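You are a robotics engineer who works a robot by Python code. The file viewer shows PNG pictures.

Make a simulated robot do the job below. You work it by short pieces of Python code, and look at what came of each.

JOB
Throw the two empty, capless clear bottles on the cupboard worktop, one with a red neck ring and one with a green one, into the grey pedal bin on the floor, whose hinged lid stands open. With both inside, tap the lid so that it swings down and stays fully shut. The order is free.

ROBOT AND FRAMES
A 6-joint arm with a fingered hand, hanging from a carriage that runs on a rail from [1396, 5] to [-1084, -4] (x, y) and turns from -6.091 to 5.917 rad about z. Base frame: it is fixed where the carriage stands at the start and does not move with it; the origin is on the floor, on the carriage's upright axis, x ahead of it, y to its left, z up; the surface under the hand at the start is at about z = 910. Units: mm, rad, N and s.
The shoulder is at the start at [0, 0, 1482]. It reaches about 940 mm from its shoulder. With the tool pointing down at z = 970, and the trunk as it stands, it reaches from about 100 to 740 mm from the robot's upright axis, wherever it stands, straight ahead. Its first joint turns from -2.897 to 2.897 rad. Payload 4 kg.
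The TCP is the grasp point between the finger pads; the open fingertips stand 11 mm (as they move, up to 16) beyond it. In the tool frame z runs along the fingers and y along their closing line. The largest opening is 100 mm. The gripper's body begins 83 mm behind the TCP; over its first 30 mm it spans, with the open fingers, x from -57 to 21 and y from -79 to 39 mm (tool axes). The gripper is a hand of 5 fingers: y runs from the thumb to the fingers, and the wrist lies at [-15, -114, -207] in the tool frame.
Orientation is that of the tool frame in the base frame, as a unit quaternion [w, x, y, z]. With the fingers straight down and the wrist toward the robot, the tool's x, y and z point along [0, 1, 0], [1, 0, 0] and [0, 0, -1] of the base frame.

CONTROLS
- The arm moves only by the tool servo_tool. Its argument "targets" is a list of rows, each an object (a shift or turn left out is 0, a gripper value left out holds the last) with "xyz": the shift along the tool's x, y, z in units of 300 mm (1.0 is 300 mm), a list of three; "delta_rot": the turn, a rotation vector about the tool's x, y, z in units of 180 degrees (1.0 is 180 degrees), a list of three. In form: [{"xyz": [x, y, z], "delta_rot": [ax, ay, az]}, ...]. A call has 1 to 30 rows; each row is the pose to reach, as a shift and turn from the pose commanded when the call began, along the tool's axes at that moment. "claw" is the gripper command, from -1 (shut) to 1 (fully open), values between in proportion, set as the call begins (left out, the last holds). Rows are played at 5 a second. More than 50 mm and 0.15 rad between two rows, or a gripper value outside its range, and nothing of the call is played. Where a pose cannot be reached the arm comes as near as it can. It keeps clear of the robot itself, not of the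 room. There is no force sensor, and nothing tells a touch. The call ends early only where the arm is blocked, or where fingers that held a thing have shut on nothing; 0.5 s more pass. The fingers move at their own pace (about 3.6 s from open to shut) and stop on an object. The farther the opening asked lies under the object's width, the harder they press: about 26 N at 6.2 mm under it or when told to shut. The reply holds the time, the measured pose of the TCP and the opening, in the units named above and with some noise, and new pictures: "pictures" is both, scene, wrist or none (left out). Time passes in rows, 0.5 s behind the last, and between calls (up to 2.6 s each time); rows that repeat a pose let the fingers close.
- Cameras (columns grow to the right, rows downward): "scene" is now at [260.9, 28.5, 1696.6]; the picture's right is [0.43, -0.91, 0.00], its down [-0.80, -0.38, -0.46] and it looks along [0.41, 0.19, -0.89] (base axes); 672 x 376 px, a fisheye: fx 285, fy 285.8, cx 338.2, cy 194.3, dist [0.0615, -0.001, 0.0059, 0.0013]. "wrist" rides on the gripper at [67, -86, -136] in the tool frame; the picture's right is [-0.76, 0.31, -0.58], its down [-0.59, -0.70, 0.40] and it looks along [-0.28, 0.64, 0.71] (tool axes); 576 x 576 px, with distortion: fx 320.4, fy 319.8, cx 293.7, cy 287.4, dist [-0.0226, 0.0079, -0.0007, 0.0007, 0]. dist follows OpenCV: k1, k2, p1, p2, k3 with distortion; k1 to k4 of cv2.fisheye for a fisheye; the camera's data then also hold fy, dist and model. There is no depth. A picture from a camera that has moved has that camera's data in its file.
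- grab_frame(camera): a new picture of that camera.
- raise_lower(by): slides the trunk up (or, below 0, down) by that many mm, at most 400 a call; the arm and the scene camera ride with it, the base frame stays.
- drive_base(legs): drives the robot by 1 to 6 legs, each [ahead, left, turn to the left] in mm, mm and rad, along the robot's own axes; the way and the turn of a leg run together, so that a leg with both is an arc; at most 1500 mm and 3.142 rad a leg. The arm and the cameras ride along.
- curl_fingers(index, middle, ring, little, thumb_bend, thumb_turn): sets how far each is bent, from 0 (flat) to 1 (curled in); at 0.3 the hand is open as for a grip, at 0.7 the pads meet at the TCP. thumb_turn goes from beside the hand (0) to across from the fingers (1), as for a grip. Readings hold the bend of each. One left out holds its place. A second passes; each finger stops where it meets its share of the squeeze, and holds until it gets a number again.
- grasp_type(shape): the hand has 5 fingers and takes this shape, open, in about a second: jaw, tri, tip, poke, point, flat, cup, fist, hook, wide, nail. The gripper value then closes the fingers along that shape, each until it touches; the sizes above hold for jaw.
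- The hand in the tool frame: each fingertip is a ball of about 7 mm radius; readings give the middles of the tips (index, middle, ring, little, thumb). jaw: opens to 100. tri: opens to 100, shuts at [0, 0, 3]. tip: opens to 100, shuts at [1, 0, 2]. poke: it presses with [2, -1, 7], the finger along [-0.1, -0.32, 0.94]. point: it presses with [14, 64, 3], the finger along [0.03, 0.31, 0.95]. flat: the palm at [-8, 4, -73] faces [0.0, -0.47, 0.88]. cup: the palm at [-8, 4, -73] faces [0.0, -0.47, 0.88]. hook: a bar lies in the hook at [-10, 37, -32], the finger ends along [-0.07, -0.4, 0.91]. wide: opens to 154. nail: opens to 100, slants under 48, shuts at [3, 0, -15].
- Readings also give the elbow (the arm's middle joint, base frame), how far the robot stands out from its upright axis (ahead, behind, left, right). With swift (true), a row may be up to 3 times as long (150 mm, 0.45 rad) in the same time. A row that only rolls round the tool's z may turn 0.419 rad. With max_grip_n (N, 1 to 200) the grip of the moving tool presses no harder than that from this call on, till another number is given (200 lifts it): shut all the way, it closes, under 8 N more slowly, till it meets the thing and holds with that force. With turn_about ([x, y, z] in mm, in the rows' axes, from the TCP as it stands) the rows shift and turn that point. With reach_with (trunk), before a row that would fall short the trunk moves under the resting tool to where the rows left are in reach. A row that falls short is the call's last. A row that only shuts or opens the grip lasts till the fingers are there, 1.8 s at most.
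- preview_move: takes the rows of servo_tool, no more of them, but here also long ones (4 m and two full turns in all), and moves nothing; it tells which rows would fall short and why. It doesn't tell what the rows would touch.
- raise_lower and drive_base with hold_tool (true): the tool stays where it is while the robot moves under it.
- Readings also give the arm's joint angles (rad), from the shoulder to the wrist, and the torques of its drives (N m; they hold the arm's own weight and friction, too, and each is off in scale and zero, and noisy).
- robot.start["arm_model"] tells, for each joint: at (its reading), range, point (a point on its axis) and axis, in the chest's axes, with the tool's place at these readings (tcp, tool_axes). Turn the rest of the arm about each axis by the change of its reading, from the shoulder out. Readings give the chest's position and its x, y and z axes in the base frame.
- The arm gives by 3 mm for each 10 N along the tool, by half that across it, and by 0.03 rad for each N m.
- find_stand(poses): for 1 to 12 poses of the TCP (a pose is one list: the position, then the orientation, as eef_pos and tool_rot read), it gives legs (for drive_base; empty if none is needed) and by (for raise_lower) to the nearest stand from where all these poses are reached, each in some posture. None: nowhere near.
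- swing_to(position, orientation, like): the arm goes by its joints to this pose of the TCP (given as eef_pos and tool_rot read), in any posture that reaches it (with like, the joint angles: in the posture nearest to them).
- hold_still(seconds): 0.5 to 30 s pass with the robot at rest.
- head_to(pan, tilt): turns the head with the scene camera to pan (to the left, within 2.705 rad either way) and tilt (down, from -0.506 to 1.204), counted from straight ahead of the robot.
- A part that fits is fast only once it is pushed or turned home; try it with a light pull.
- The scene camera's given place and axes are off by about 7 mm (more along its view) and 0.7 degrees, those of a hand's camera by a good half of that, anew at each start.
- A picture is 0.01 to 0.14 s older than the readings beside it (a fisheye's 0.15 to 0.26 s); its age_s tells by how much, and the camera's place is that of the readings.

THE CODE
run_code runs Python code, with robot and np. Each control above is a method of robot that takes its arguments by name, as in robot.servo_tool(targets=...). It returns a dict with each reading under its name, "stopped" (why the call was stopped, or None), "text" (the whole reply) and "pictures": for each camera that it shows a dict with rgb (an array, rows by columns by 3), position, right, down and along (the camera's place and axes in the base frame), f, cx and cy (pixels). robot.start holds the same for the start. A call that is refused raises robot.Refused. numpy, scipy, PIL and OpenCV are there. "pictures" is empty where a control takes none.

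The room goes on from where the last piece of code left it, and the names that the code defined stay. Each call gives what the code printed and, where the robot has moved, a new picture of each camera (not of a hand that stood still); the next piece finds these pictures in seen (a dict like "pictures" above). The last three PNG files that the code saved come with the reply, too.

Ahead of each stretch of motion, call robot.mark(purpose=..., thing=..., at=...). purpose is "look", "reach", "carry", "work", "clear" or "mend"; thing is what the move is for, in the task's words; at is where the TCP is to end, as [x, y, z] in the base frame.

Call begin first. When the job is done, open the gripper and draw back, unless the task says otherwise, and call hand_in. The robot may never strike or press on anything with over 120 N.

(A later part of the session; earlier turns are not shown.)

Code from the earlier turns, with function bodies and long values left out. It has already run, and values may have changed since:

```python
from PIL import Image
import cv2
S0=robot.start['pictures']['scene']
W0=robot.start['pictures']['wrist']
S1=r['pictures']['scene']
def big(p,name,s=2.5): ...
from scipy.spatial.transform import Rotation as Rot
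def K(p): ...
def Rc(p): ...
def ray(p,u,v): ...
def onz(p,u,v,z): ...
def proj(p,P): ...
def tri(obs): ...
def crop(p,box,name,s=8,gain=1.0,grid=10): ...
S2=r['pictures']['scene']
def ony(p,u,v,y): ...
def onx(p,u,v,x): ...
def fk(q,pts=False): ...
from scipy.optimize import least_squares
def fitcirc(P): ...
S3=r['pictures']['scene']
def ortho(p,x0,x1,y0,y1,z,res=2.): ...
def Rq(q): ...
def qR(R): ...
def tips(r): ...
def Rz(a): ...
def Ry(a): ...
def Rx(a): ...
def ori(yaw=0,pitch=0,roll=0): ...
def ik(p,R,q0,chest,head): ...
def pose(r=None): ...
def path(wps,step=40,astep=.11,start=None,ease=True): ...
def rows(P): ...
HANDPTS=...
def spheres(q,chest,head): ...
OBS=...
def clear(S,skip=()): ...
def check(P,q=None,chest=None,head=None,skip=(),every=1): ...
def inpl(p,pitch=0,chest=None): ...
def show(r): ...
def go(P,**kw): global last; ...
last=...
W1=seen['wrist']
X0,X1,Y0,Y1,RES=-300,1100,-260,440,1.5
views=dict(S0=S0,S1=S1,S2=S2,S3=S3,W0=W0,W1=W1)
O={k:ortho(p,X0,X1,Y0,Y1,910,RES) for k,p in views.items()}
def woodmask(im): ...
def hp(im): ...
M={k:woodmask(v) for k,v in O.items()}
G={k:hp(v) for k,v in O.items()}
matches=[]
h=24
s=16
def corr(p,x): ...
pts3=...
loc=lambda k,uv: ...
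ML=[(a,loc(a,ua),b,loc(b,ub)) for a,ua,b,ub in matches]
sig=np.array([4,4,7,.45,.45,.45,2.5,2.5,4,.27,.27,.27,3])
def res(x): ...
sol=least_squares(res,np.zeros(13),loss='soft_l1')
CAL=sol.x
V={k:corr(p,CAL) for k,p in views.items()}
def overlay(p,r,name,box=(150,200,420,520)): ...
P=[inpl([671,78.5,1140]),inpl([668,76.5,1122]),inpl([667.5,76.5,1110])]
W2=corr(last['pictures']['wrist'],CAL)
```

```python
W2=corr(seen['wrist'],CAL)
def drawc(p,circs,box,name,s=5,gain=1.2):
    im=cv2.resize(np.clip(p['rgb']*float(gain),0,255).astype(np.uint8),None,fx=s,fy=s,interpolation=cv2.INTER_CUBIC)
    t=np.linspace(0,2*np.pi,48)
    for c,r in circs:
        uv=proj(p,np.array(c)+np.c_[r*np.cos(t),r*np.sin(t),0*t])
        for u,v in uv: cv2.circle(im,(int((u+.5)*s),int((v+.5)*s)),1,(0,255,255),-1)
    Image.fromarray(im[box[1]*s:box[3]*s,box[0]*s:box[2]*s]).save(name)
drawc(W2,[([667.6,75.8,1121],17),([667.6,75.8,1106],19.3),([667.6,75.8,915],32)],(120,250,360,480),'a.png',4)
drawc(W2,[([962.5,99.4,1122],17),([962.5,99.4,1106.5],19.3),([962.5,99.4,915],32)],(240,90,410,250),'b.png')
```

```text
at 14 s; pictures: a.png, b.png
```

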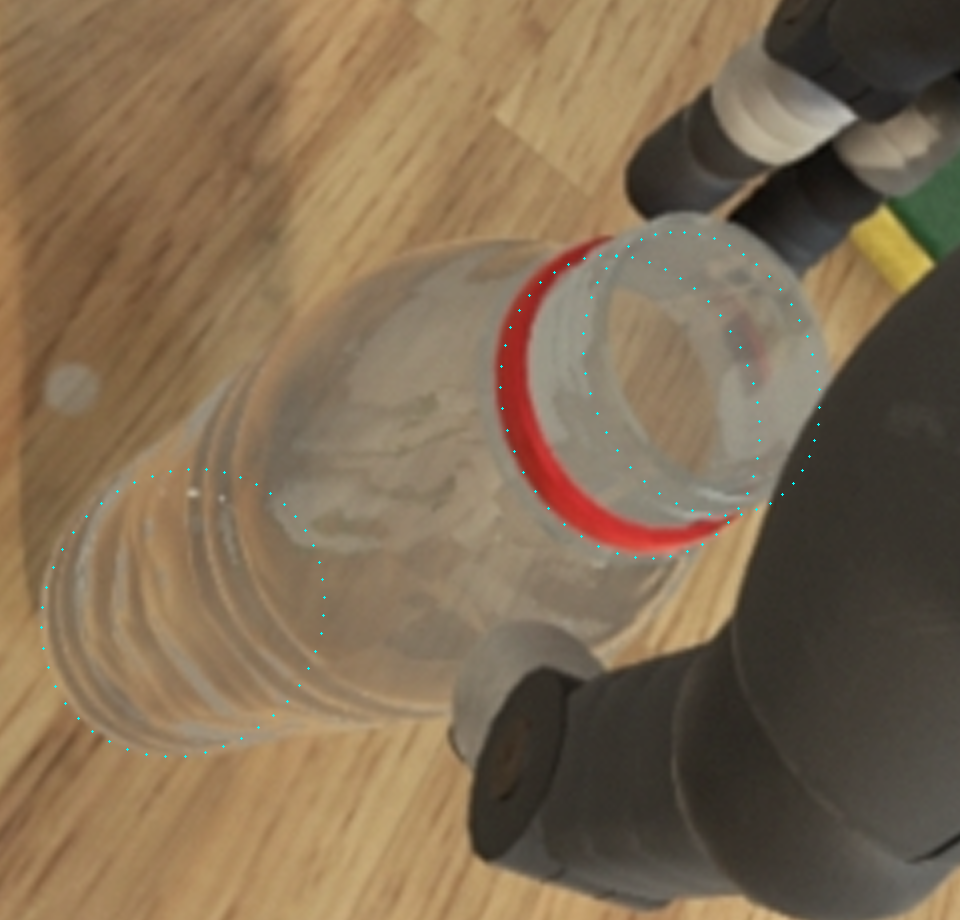

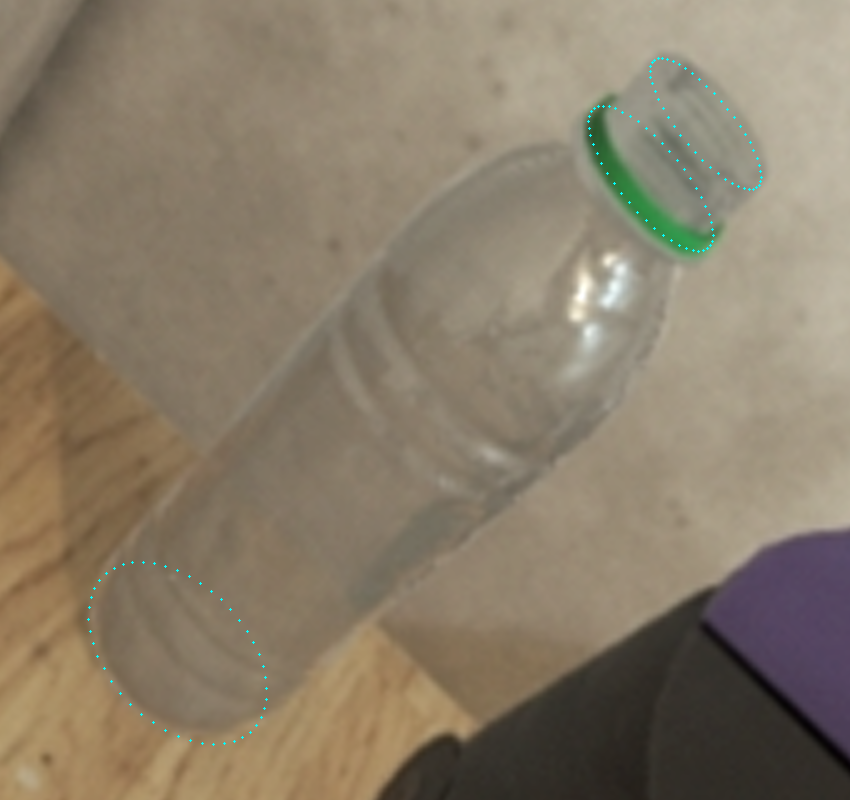

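```python
last=robot.servo_tool(targets=[dict(xyz=[0,0,0])],claw=-1,max_grip_n=10,pictures='wrist');show(last)
Image.fromarray(last['pictures']['wrist']['rgb']).save('a.png')
P=path([inpl([668,73,1140],0),inpl([668,20,1178],0),inpl([660,-130,1182],0)])
check(P)
pv=robot.preview_move(targets=rows(P))['text'];print(pv)
if 25<last['grip_width']<45 and pv.startswith('every'):
    robot.mark(purpose="carry",thing="clear bottle with the red neck ring",at=[660,-130,1182])
    go(P)
```

```text
stopped
 None
 clock=15.8
 eef_pos=[667.7, 74.5, 1109.8]
 tool_rot=[0.002, 0.676, 0.737, 0.0]
 grip_width=23.1
 bend=[0.61, 0.64, 0.97, 1.0, 0.57, 1.0]
 fingertips=[[9.6, 17.3, 4.1], [-9.5, 15.2, 4.0], [-23.0, -19.1, -46.5], [-31.1, -17.6, -56.7], [0.2, -23.3, 2.7]]
 joint angles=[-0.099, 0.623, 0.0, 1.414, 0.056, -1.389, -0.047]
 robot x, y, heading=[-0.6, -0.2, 0.003]
 chest position=[-1.0, 1.2, 1482.1]
 elbow=[245.0, 24.3, 1200.1]
 stands out=[720.0, 94.0, 151.0, 94.0]
0 [ 668.   74. 1130.] [-0.08  0.65  1.43  0.01 -1.44 -0.01] err 0.0 {'spray': (61, 'h13')}
1 [ 668.   61. 1159.] [-0.07  0.68  1.47  0.01 -1.51 -0.01] err 0.0 {'spray': (92, 'h13')}
2 [ 668.   26. 1177.] [-0.01  0.7   1.5   0.02 -1.55 -0.02] err 0.0 {}
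3 [ 668.   -6. 1179.] [ 0.04  0.7   1.5  -0.07 -1.56  0.06] err 0.0 {}
4 [ 666.  -40. 1181.] [ 0.1   0.7   1.51 -0.09 -1.56  0.09] err 0.0 {}
5 [ 664.  -75. 1182.] [ 0.15  0.71  1.5  -0.07 -1.56  0.07] err 0.0 {}
6 [ 661. -112. 1182.] [ 0.2   0.71  1.49 -0.03 -1.56  0.03] err 0.0 {}
7 [ 660. -130. 1182.] [ 0.22  0.72  1.48  0.   -1.55 -0.  ] err 0.0 {}
every row is in reach
fingertips at the last pose, as now bent (base frame): [[679.0, -125.0, 1179.0], [673.0, -141.0, 1179.0], [637.0, -148.0, 1231.0], [636.0, -156.0, 1241.0], [636.0, -124.0, 1181.0]]
at 16 s; pictures: scene, wrist, a.png
```

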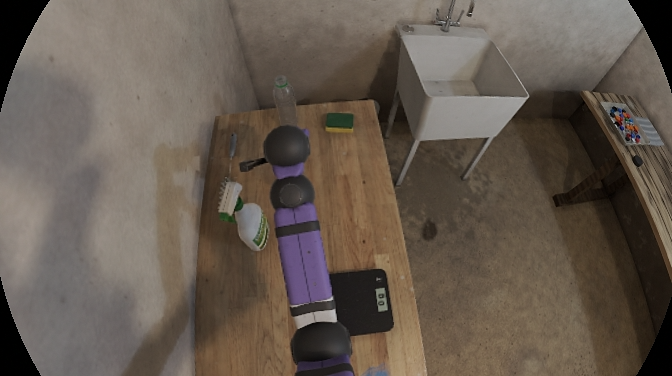

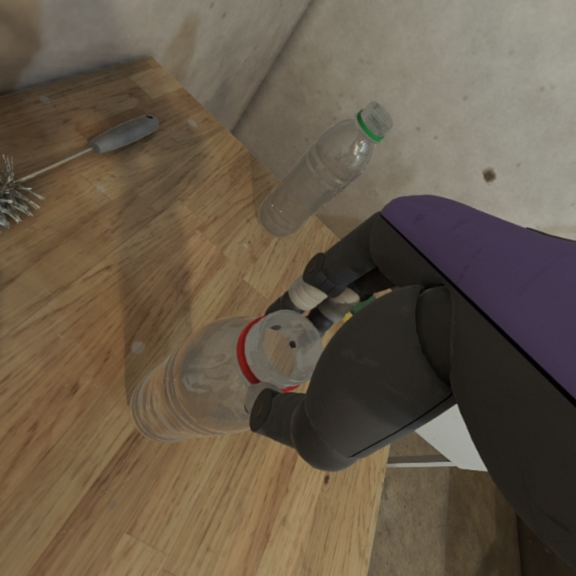

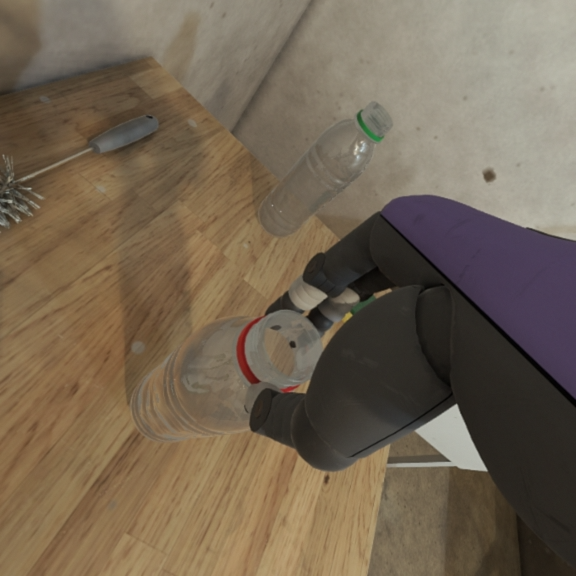

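```python
P=path([inpl([670,73,1140],0),inpl([688,20,1175],0),inpl([695,-140,1180],0)])
check(P)
pv=robot.preview_move(targets=rows(P))['text'];print(pv)
if pv.startswith('every'):
    robot.mark(purpose="carry",thing="clear bottle with the red neck ring",at=[695,-140,1180])
    go(P)
```

```text
0 [ 669.   74. 1131.] [-0.08  0.65  1.43  0.01 -1.44 -0.01] err 0.0 {'spray': (62, 'h13')}
1 [ 677.   59. 1159.] [-0.03  0.71  1.42 -0.2  -1.48  0.18] err 0.0 {'spray': (93, 'h13')}
2 [ 688.   23. 1175.] [-0.01  0.75  1.4   0.05 -1.5  -0.05] err 0.0 {}
3 [ 691.  -10. 1177.] [ 0.07  0.76  1.38 -0.24 -1.5   0.22] err 0.6 {}
4 [ 693.  -45. 1179.] [ 0.11  0.77  1.37 -0.14 -1.49  0.13] err 1.0 {}
5 [ 694.  -82. 1180.] [ 0.1   0.79  1.33  0.34 -1.47 -0.29] err 0.0 {}
6 [ 695. -122. 1180.] [ 0.19  0.8   1.31  0.07 -1.47 -0.06] err 0.0 {}
7 [ 695. -140. 1180.] [ 0.22  0.81  1.29 -0.   -1.46  0.  ] err 0.0 {}
every row is in reach
fingertips at the last pose, as now bent (base frame): [[714.0, -134.0, 1177.0], [708.0, -151.0, 1177.0], [672.0, -158.0, 1228.0], [671.0, -166.0, 1238.0], [672.0, -134.0, 1178.0]]
stopped
 None
 clock=17.8
 eef_pos=[695.4, -137.4, 1179.4]
 tool_rot=[-0.002, 0.779, 0.628, -0.002]
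 grip_width=23.0
 bend=[0.61, 0.64, 1.0, 1.0, 0.57, 1.0]
 fingertips=[[9.0, 17.5, 4.1], [-9.5, 15.2, 4.0], [-23.0, -18.8, -55.1], [-32.2, -17.1, -62.0], [0.2, -23.3, 2.7]]
 joint angles=[0.211, 0.812, 0.0, 1.295, 0.04, -1.466, -0.038]
 robot x, y, heading=[-0.6, -0.2, 0.003]
 chest position=[-1.0, 1.2, 1481.6]
 elbow=[289.6, -61.8, 1253.8]
 stands out=[745.0, 94.0, 94.0, 203.0]
at 18 s; pictures: scene, wrist
```

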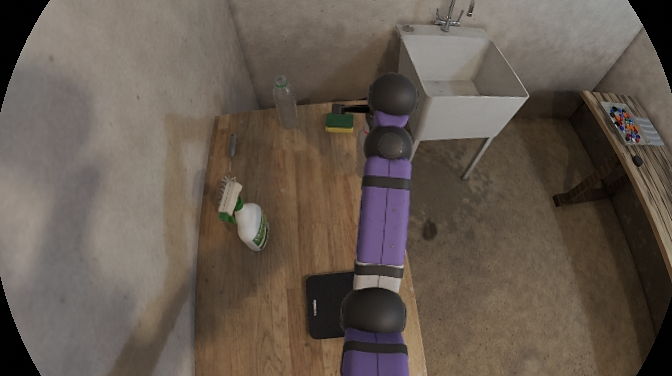

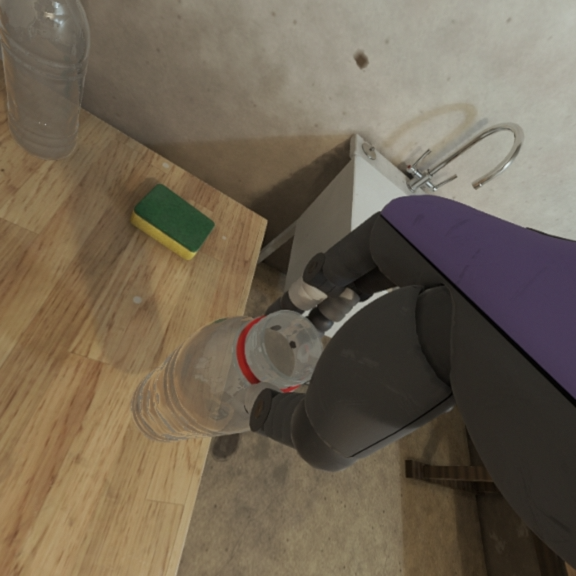

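```python
W3=corr(seen['wrist'],CAL)
print('sponge top',tri([(W3,159,184),(corr(S3,CAL),327,112.5)]))
robot.mark(purpose="carry",thing="clear bottle with the red neck ring",at=[1345,-136,1180])
last=robot.drive_base(legs=[[650,0,0]]);show(last)
big(last['pictures']['scene'],'a.png')
```

```text
sponge top (array([986.821, -37.236, 923.432]), [0.9, 0.9])
stopped
 None
 clock=21.5
 eef_pos=[1343.0, -135.4, 1179.6]
 tool_rot=[-0.001, 0.779, 0.628, -0.003]
 grip_width=22.2
 bend=[0.61, 0.64, 1.0, 1.0, 0.57, 1.0]
 fingertips=[[9.0, 17.5, 4.1], [-9.5, 15.2, 4.0], [-23.0, -18.8, -55.1], [-32.2, -17.1, -62.0], [-0.6, -24.2, 2.3]]
 joint angles=[0.211, 0.81, 0.0, 1.295, 0.049, -1.464, -0.047]
 robot x, y, heading=[648.9, 0.0, 0.004]
 chest position=[649.0, 1.6, 1482.2]
 elbow=[937.1, -60.1, 1252.6]
 stands out=[745.0, 94.0, 94.0, 204.0]
at 21 s; pictures: scene, wrist, a.png
```

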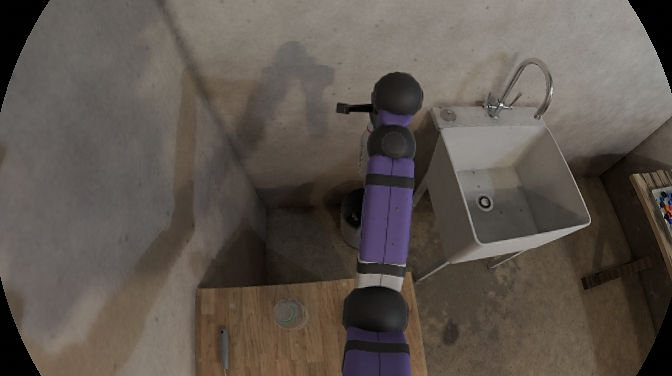

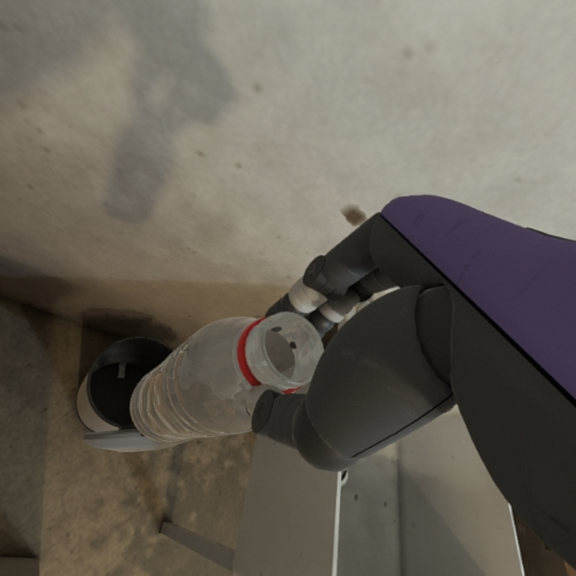

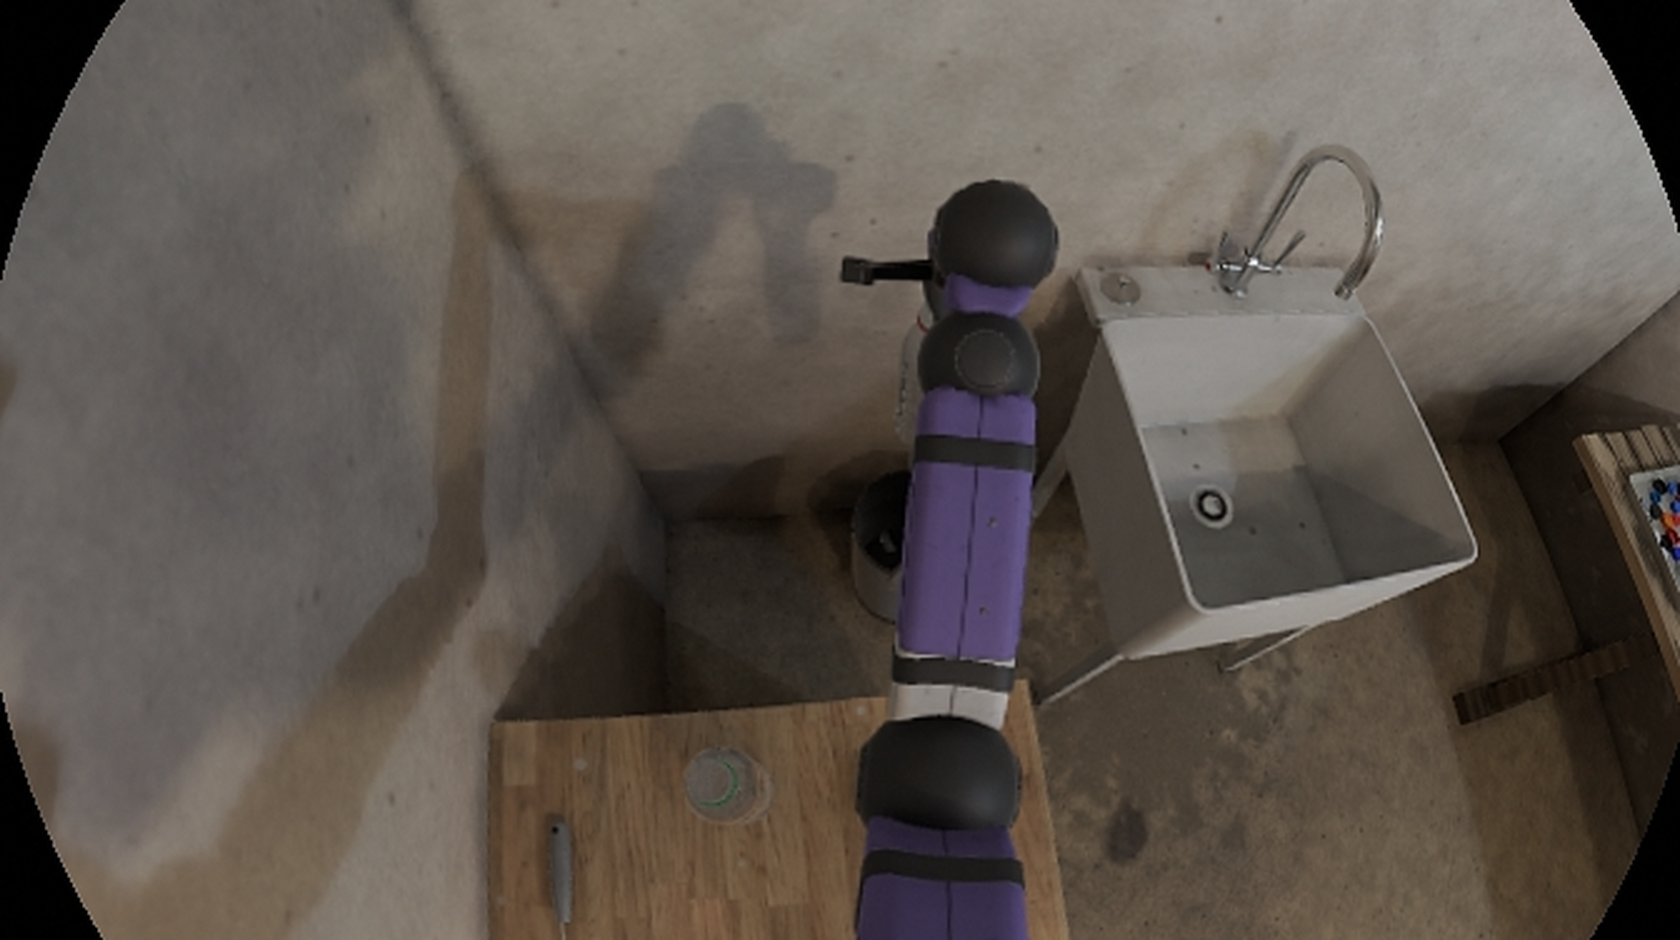

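```python
W4=corr(seen['wrist'],CAL);S5=corr(seen['scene'],CAL)
def gam(p,g=.55): q=dict(p);q['rgb']=(255*(p['rgb']/255.)**g).astype(np.uint8);return q
crop(gam(W4),(60,320,200,470),'a.png',7);crop(gam(S5),(320,170,400,260),'b.png',10)
print('wall',onz(S5,290,207,0),onz(S5,267,208,0),onz(S5,267,280,0),'counter',onz(S5,197,288,910),onz(S5,411,272,910))
print('sink',tri([(S5,480,244),(corr(S3,CAL),428,96)]),tri([(S5,432,107),(corr(S3,CAL),396,25)]),tri([(S5,449,263),(corr(S3,CAL),415,139)]))
print('green',onz(S5,283,311.5,1122))
```

```text
wall [1705.253  239.844    0.   ] [1713.28   394.442   -0.   ] [1238.327  399.181    0.   ] counter [1051.311  393.992  910.   ] [1046.818 -219.433  910.   ]
sink (array([1106.975, -474.649,  865.047]), [2.8, 2.8]) (array([1701.107, -473.802,  851.614]), [0.5, 0.5]) (array([1120.446, -490.167,  544.282]), [1.8, 1.8])
green [ 960.275  101.051 1122.   ]
at 21 s; pictures: a.png, b.png
```

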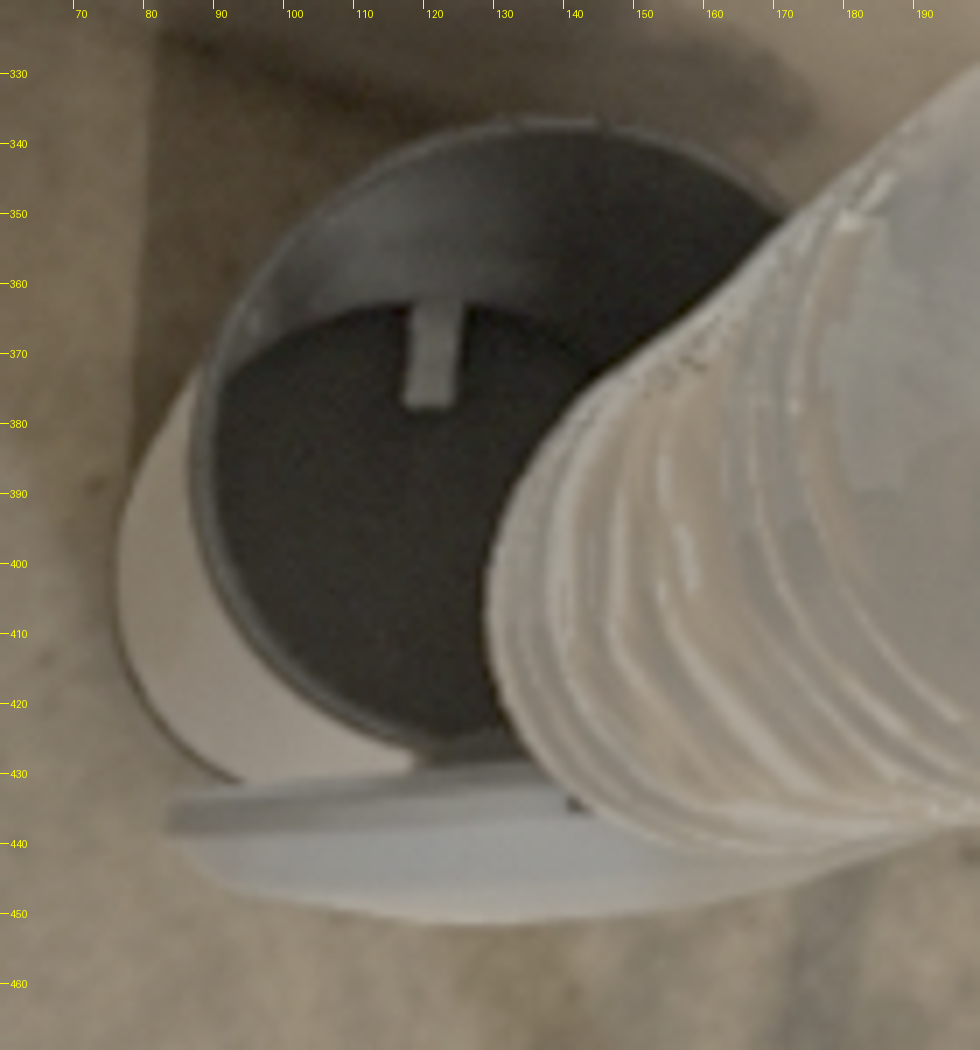

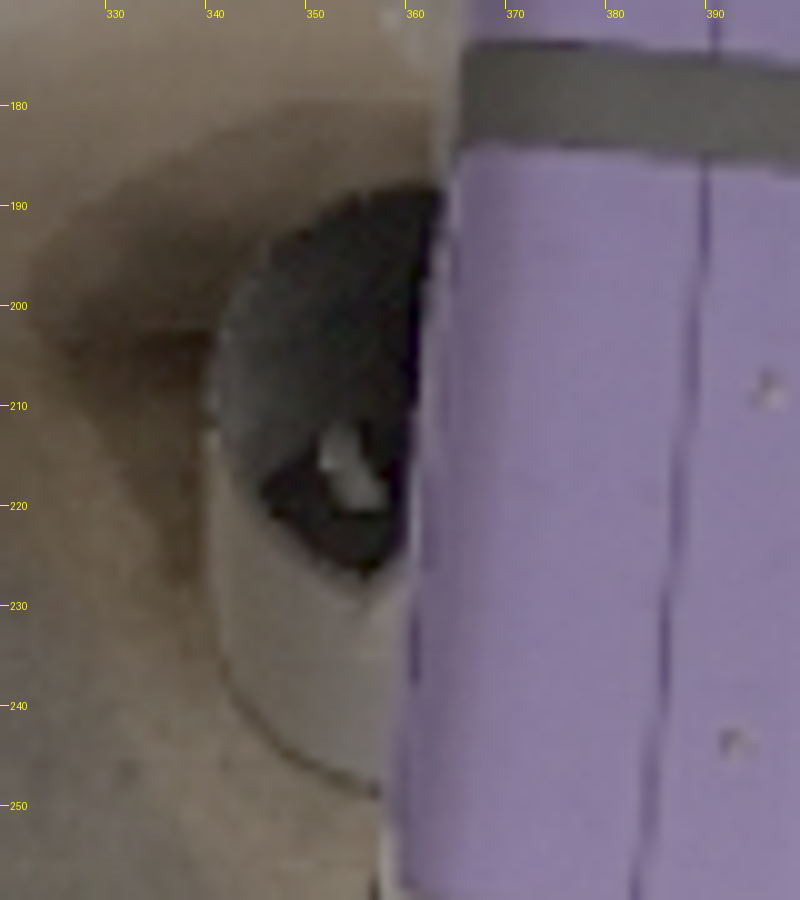

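```python
rimW=[(172,349),(160,340.5),(150,337),(140,336),(128,337),(117,340.5),(106,348),(97,358),(90,369),(86.5,383),(87.5,396),(92,408),(100,418),(110,425)]
rimS=[(362,187.5),(355,188.7),(349,191.5),(344,197),(341,204),(340.3,211),(342,218),(347,224.5),(355,229)]
for z in (220,240,260,280,300,320): print(z,fitcirc([onz(W4,u,v,z) for u,v in rimW]),fitcirc([onz(S5,u,v,z) for u,v in rimS]))
botW=[(86,375),(80,385),(76.5,396),(76,406),(78,416),(84,425),(93,431)]
botS=[(340.5,232),(342,238.5),(346,244),(351,247.5),(357,249.5)]
print(fitcirc([onz(W4,u,v,5) for u,v in botW]),fitcirc([onz(S5,u,v,5) for u,v in botS]))
def f(x):
    r=[]
    for p,L,z in((W4,rimW,x[3]),(S5,rimS,x[3]),(W4,botW,3),(S5,botS,3)):
        r+=[np.linalg.norm(onz(p,u,v,z)[:2]-x[:2])-x[2] for u,v in L]
    return r
s=least_squares(f,[1450,-180,110,280]);print(s.x,np.round(s.fun,1))
print('lever',tri([(W4,120.7,377.5),(S5,356,220)]),onz(W4,122,362,20),onz(W4,120.7,377.5,20))
print('hinge',onz(W4,127,428,s.x[3]))
for z in (380,420,500): print('lid',z,onz(W4,84,434,z),onz(W4,83,439,z),onz(W4,130,451.5,z),onz(W4,185,441,z),onz(corr(S1,CAL),74,354,z),onz(corr(S1,CAL),82,350.5,z))
im=ortho(gam(W4),1250,1750,-450,50,s.x[3],.6);Image.fromarray(im).save('a.png')
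```

```text
220 (array([1523.556, -212.621,  140.115]), np.float64(1.9806885263340916)) (array([1549.998, -209.541,  134.829]), np.float64(2.052183765555071))
240 (array([1519.094, -209.838,  137.539]), np.float64(1.944271359539556)) (array([1541.402, -206.769,  132.998]), np.float64(2.0243092287358593))
260 (array([1514.633, -207.056,  134.963]), np.float64(1.9078541840432877)) (array([1532.806, -203.997,  131.167]), np.float64(1.9964346883388941))
280 (array([1510.172, -204.273,  132.387]), np.float64(1.871437020311049)) (array([1524.21 , -201.225,  129.335]), np.float64(1.968560149119341))
300 (array([1505.711, -201.491,  129.811]), np.float64(1.8350198435312421)) (array([1515.614, -198.453,  127.504]), np.float64(1.9406856052223418))
320 (array([1501.25 , -198.708,  127.235]), np.float64(1.7986026770666683)) (array([1507.018, -195.681,  125.672]), np.float64(1.912811072692847))
(array([1503.555, -200.702,  131.274]), np.float64(1.299482674239016)) (array([1492.789, -191.507,  120.475]), np.float64(0.47403743391772935))
[1497.617 -194.607  124.363  339.907] [-1.  -0.7 -0.3 -0.7 -0.   0.4 -1.5 -2.9 -1.3 -0.8 -0.7  0.1  0.8  1.6
  0.   1.1  2.5  0.4 -0.5  0.9  2.6  1.5 -1.9  3.8  0.1 -1.6 -1.9 -0.5
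 -0.4 -1.7 -1.3  0.8  1.   0.9  1.3]
lever (array([1552.313, -173.985,   48.329]), [0.5, 0.5]) [1610.649 -159.732   20.   ] [1558.39  -177.033   20.   ]
hinge [1376.128 -211.254  339.907]
lid 380 [1340.182 -121.374  380.   ] [1330.043 -123.877  380.   ] [1324.56  -231.567  380.   ] [1373.376 -355.148  380.   ] [1570.244 -375.031  380.   ] [1507.049 -386.634  380.   ]
lid 420 [1337.627 -118.784  420.   ] [1327.925 -121.179  420.   ] [1322.678 -224.226  420.   ] [1369.39  -342.478  420.   ] [1527.951 -365.859  420.   ] [1466.67 -377.11  420.  ]
lid 500 [1332.517 -113.602  500.   ] [1323.689 -115.782  500.   ] [1318.915 -209.543  500.   ] [1361.417 -317.139  500.   ] [1443.364 -347.513  500.   ] [1385.913 -358.061  500.   ]
at 21 s; pictures: a.png
```

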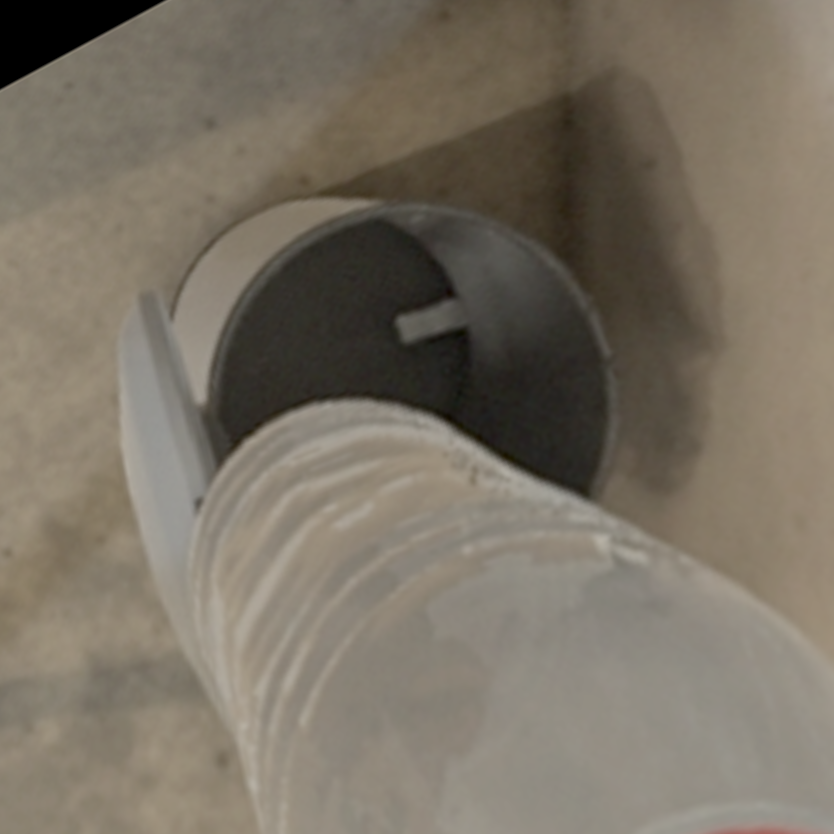

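```python
BIN=np.array([1498,-195.]);BR=124;BZ=340;BA=np.radians(20)
OBS.update(counter=([-350,-222,0],[1052,410,912]),green=([928,67,900],[994,133,1123]),sink=([1105,-1020,0],[1700,-470,868]),sponge=([880,-140,900],[990,-25,945]))
_clear=clear
def clear(S,skip=()):
    out=_clear(S,skip)
    n=np.array([np.cos(BA),np.sin(BA),0]);c=np.r_[BIN,BZ+BR+10]-n*(BR+20)
    def dl(p): d=p-c;a=d@n;r=np.linalg.norm(d-a*n);return np.hypot(max(abs(a)-20,0),max(r-BR-4,0))
    def db(p): return np.hypot(abs(np.linalg.norm(p[:2]-BIN)-BR)-4,max(p[2]-BZ,0))
    for k,fn in(('lid',dl),('bin',db)):
        m=min((fn(p)-r,nm) for p,r,nm in S)
        if m[0]<120: out[k]=(int(m[0]),m[1])
    return out
HAND0=list(HANDPTS);BOT=[([0,0,z],33) for z in (50,90,130,170)]
HANDPTS[:]=HAND0+BOT
P=path([inpl([1275,-170,1020]),inpl([1160,-205,890])])
q=check(P)
c=np.array(last['chest position'])
for dx in range(0,361,60): print(dx,clear(spheres(q,c+[dx,0,0],0.004)))
for dz in (80,160,240): print(dz,clear(spheres(q,c+[360,0,-dz],0.004)))
c2=c+[360,0,-240]
check([inpl([1520,-205,z],0,c2) for z in (620,580,540,510,490)],q,c2)
print(robot.preview_move(targets=rows(P))['text'])
```

```text
0 [1337. -140. 1158.] [ 0.22  0.76  1.31  0.04 -1.43 -0.04] err 0.0 {'green': (117, 'up')}
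1 [1324. -147. 1121.] [ 0.24  0.69  1.32  0.02 -1.37 -0.02] err 0.0 {'green': (106, 'up')}
2 [1309. -155. 1085.] [ 0.26  0.62  1.34  0.01 -1.32 -0.01] err 0.0 {'green': (100, 'up')}
3 [1292. -163. 1051.] [ 0.28  0.56  1.35 -0.   -1.26 -0.  ] err 0.0 {'green': (98, 'up')}
4 [1274. -170. 1018.] [ 0.3   0.49  1.35  0.   -1.2  -0.  ] err 0.0 {'green': (101, 'up')}
5 [1253. -178.  987.] [ 0.32  0.43  1.36  0.01 -1.14 -0.  ] err 0.0 {'green': (105, 'fore')}
6 [1229. -186.  957.] [ 0.34  0.36  1.37  0.01 -1.09 -0.  ] err 0.0 {'counter': (117, 'h4'), 'green': (107, 'fore')}
7 [1203. -194.  929.] [ 0.37  0.29  1.39  0.01 -1.03 -0.  ] err 0.0 {'counter': (85, 'h4'), 'green': (112, 'fore')}
8 [1174. -201.  902.] [ 0.4   0.22  1.4   0.01 -0.98 -0.  ] err 0.0 {'counter': (56, 'h4'), 'green': (119, 'fore'), 'sponge': (111, 'fore')}
9 [1160. -205.  890.] [ 0.42  0.19  1.41 -0.   -0.95 -0.  ] err 0.0 {'counter': (42, 'h4'), 'sponge': (101, 'fore')}
0 {'counter': (42, 'h4'), 'sponge': (101, 'fore')}
60 {'counter': (102, 'h4'), 'green': (100, 'fore'), 'sponge': (107, 'fore')}
120 {'green': (69, 'up'), 'sponge': (114, 'fore'), 'lid': (101, 'h18')}
180 {'green': (53, 'up'), 'lid': (89, 'h18')}
240 {'green': (53, 'up'), 'lid': (89, 'h18')}
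300 {'green': (66, 'up'), 'lid': (112, 'h18')}
360 {'endwall': (116, 'h0'), 'green': (98, 'up')}
80 {'endwall': (116, 'h0'), 'counter': (89, 'up'), 'green': (75, 'up'), 'sponge': (99, 'up'), 'lid': (113, 'h18')}
160 {'endwall': (116, 'h0'), 'counter': (22, 'up'), 'green': (55, 'up'), 'sponge': (64, 'up'), 'lid': (108, 'h17')}
240 {'endwall': (116, 'h0'), 'counter': (-3, 'up'), 'green': (38, 'up'), 'sponge': (46, 'up'), 'lid': (97, 'h4')}
0 [1520. -205.  620.] [ 0.42  0.2   1.3  -0.   -0.86 -0.  ] err 0.0 {'endwall': (116, 'h0'), 'counter': (0, 'up'), 'green': (39, 'up'), 'sponge': (49, 'up'), 'lid': (88, 'h4'), 'bin': (112, 'h18')}
1 [1520. -205.  580.] [ 0.42  0.24  1.13 -0.   -0.72 -0.  ] err 0.0 {'endwall': (116, 'h0'), 'counter': (8, 'up'), 'green': (42, 'up'), 'sponge': (58, 'up'), 'lid': (87, 'h4'), 'bin': (85, 'h18')}
2 [1520. -205.  540.] [ 0.42  0.29  0.92 -0.   -0.56 -0.  ] err 0.0 {'endwall': (116, 'h0'), 'counter': (24, 'up'), 'green': (48, 'up'), 'sponge': (71, 'up'), 'lid': (78, 'h12'), 'bin': (67, 'h18')}
3 [1520. -205.  510.] [ 0.42  0.37  0.69 -0.   -0.42 -0.  ] err 0.0 {'endwall': (116, 'h0'), 'counter': (46, 'up'), 'green': (52, 'up'), 'sponge': (88, 'up'), 'lid': (62, 'h12'), 'bin': (62, 'h18')}
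4 [1520. -205.  490.] [ 0.42  0.47  0.44 -0.   -0.26 -0.  ] err 0.0 {'endwall': (116, 'h0'), 'counter': (75, 'up'), 'green': (58, 'up'), 'sponge': (112, 'up'), 'lid': (56, 'h12'), 'bin': (62, 'h18')}
every row is in reach
fingertips at the last pose, as now bent (base frame): [[1180.0, -204.0, 887.0], [1171.0, -220.0, 887.0], [1134.0, -219.0, 946.0], [1132.0, -228.0, 953.0], [1137.0, -196.0, 888.0]]
at 21 s; pictures: scene, wrist
```

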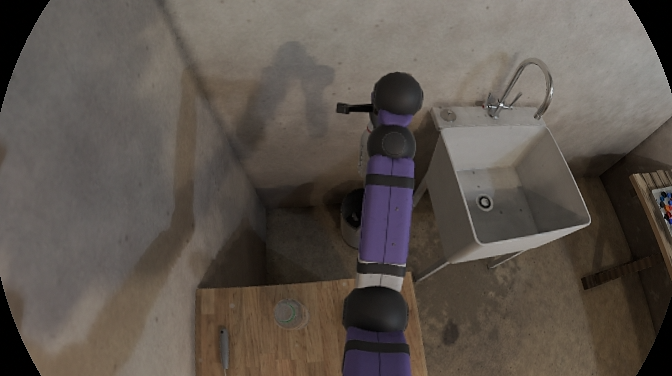

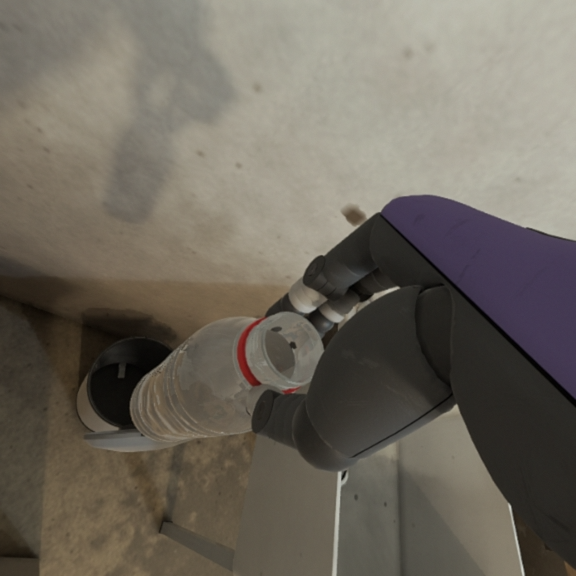

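```python
P=path([inpl([1298,-172,1020]),(np.array([1220,-205,880.]),ori(-25))])
q=check(P,every=3)
c=np.array(last['chest position'])
for dx in range(0,296,59): print('drive',dx,clear(spheres(q,c+[dx,0,0],0.004)))
T=(np.array([1515,-205,880.]),ori(-25))
for dx in range(295,600,60): q=check([T],q,c+[dx,0,0])
for dz in (100,200,315): print('down',dz,clear(spheres(q,c+[595,0,-dz],0.004)))
c2=c+[595,0,-315]
check([(np.array([1515,-205,z]),ori(-25)) for z in (540,510,480,450)],q,c2)
print(robot.preview_move(targets=rows(P))['text'])
```

```text
0 [1339. -140. 1160.] [ 0.22  0.77  1.3   0.03 -1.43 -0.03] err 0.0 {'green': (119, 'up')}
3 [1311. -164. 1055.] [ 0.27  0.61  1.26 -0.01 -1.23  0.01] err 0.0 {'green': (102, 'up')}
6 [1268. -187.  956.] [ 0.31  0.47  1.19  0.05 -1.02 -0.01] err 0.0 {'green': (104, 'up')}
9 [1220. -205.  880.] [ 0.35  0.37  1.13  0.08 -0.85  0.01] err 0.0 {'counter': (103, 'h4'), 'green': (107, 'fore'), 'sponge': (107, 'fore')}
drive 0 {'counter': (103, 'h4'), 'green': (107, 'fore'), 'sponge': (107, 'fore')}
drive 59 {'green': (84, 'up'), 'lid': (92, 'h18')}
drive 118 {'green': (69, 'up'), 'lid': (79, 'h18')}
drive 177 {'green': (69, 'up'), 'lid': (79, 'h18')}
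drive 236 {'green': (79, 'up'), 'lid': (102, 'h18')}
drive 295 {'green': (106, 'up')}
0 [1515. -205.  880.] [ 0.35  0.37  1.13  0.08 -0.85  0.01] err 0.0 {'green': (106, 'up')}
0 [1515. -205.  880.] [ 0.4   0.2   1.37  0.04 -0.92  0.  ] err 0.0 {'green': (95, 'up')}
0 [1515. -205.  880.] [ 0.48  0.04  1.56 -0.04 -0.96  0.  ] err 0.0 {'green': (92, 'up')}
0 [1515. -205.  880.] [ 0.59 -0.1   1.72 -0.16 -0.97  0.01] err 0.0 {'green': (91, 'up')}
0 [1515. -205.  880.] [ 0.76 -0.22  1.83 -0.33 -0.96  0.02] err 0.0 {'green': (105, 'up')}
0 [1515. -205.  880.] [ 1.   -0.33  1.92 -0.58 -0.94  0.02] err 0.0 {}
down 100 {'lid': (103, 'h18')}
down 200 {'counter': (91, 'up'), 'lid': (103, 'h18')}
down 315 {'counter': (91, 'up'), 'lid': (83, 'h4'), 'bin': (81, 'h18')}
0 [1515 -205  540] [ 0.98 -0.32  1.84 -0.5  -0.87 -0.05] err 0.0 {'counter': (90, 'up'), 'lid': (75, 'h12'), 'bin': (71, 'h18')}
1 [1515 -205  510] [ 0.96 -0.31  1.73 -0.44 -0.79 -0.11] err 0.0 {'counter': (92, 'up'), 'lid': (59, 'h12'), 'bin': (67, 'h18')}
2 [1515 -205  480] [ 0.95 -0.29  1.62 -0.4  -0.71 -0.15] err 0.0 {'counter': (96, 'up'), 'lid': (48, 'h14'), 'bin': (67, 'h18')}
3 [1515 -205  450] [ 0.94 -0.26  1.49 -0.36 -0.62 -0.19] err 0.0 {'counter': (102, 'up'), 'lid': (32, 'wr'), 'bin': (67, 'h17')}
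every row is in reach
fingertips at the last pose, as now bent (base frame): [[1240.0, -204.0, 877.0], [1231.0, -220.0, 877.0], [1194.0, -218.0, 936.0], [1192.0, -227.0, 943.0], [1198.0, -196.0, 878.0]]
at 21 s; pictures: scene, wrist
```

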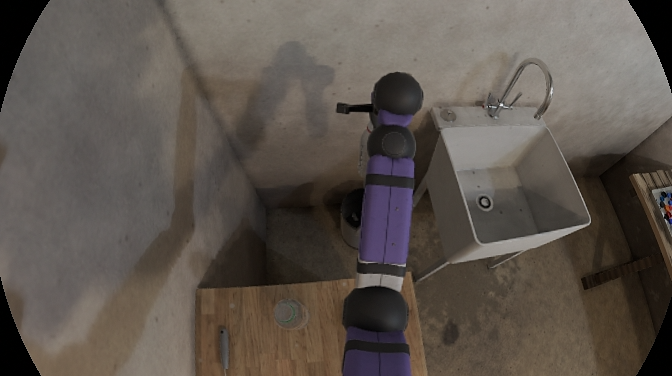

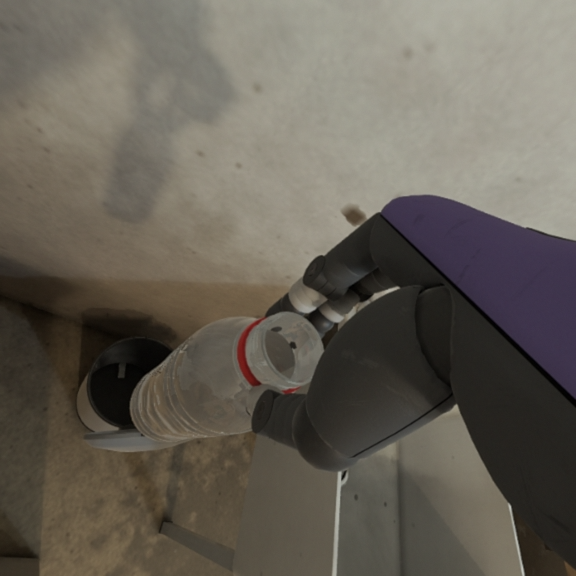

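```python
robot.mark(purpose="carry",thing="clear bottle with the red neck ring",at=[1515,-205,490])
go(P)
```

```text
stopped
 None
 clock=23.9
 eef_pos=[1220.5, -206.0, 881.0]
 tool_rot=[0.001, 0.843, 0.538, -0.001]
 grip_width=21.9
 bend=[0.61, 0.64, 1.0, 1.0, 0.58, 1.0]
 fingertips=[[9.0, 17.5, 4.1], [-9.5, 15.2, 4.0], [-23.0, -18.8, -55.1], [-32.2, -17.1, -62.0], [0.4, -23.9, 3.1]]
 joint angles=[0.344, 0.372, 0.0, 1.126, 0.087, -0.85, 0.003]
 robot x, y, heading=[649.2, 0.0, 0.004]
 chest position=[649.5, 1.4, 1482.2]
 elbow=[809.6, -56.0, 1149.8]
 stands out=[618.0, 94.0, 94.0, 274.0]
at 24 s; pictures: scene, wrist
```

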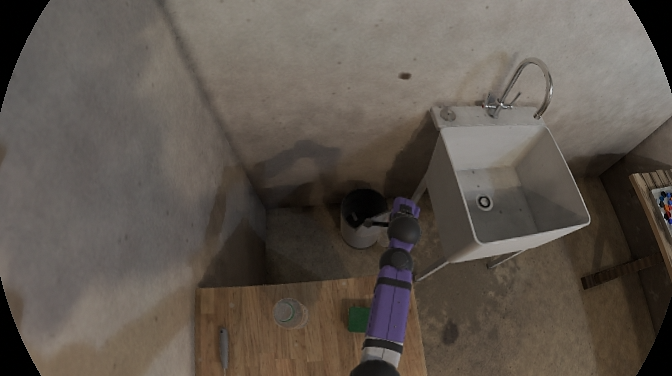

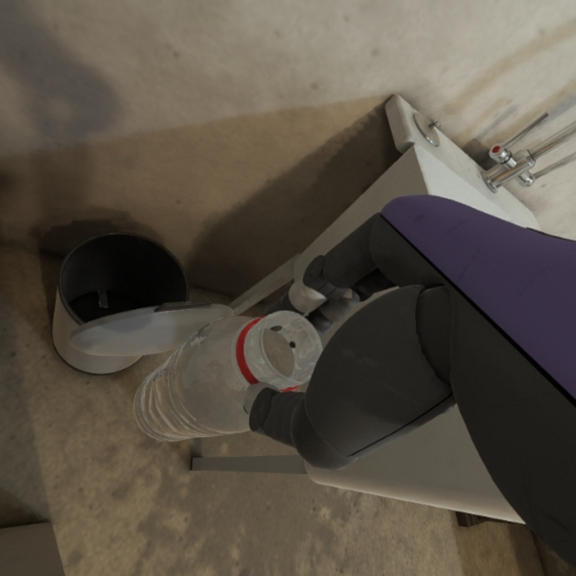

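```python
W5=corr(seen['wrist'],CAL);S6=corr(seen['scene'],CAL)
def lidpts(ang,BA=BA,c=BIN,r=BR,z=BZ,off=0,hg=8,t=None):
    n=np.array([np.cos(BA),np.sin(BA),0]);w=np.array([-n[1],n[0],0]);H=np.r_[c,z]-n*(r+hg)
    a=np.radians(ang);u=n*np.cos(a)+np.array([0,0,1])*np.sin(a);m=-n*np.sin(a)+np.array([0,0,1])*np.cos(a)
    t=np.linspace(0,2*np.pi,60) if t is None else t
    return H+np.outer(r+hg+r*np.cos(t),u)+np.outer(r*np.sin(t),w)+off*m
def circ(c,r,n=60): t=np.linspace(0,2*np.pi,n);return np.array(c)+np.c_[r*np.cos(t),r*np.sin(t),0*t]
def drawp(p,sets,box,name,s=5):
    im=cv2.resize(gam(p)['rgb'],None,fx=s,fy=s,interpolation=cv2.INTER_CUBIC)
    for P,col in zip(sets,[(0,255,255),(255,0,0),(255,255,0),(0,255,0),(255,0,255)]):
        for u,v in proj(p,P): cv2.circle(im,(int((u+.5)*s),int((v+.5)*s)),1,col,-1)
    Image.fromarray(im[box[1]*s:box[3]*s,box[0]*s:box[2]*s]).save(name)
sets=[circ([*BIN,BZ],BR),lidpts(95),circ([*BIN,3],BR)]
drawp(W5,sets,(35,215,255,390),'a.png');drawp(W4,sets,(60,320,200,470),'b.png',6);crop(gam(W5),(40,220,250,385),'c.png',6)
```

```text
at 24 s; pictures: a.png, b.png, c.png
```

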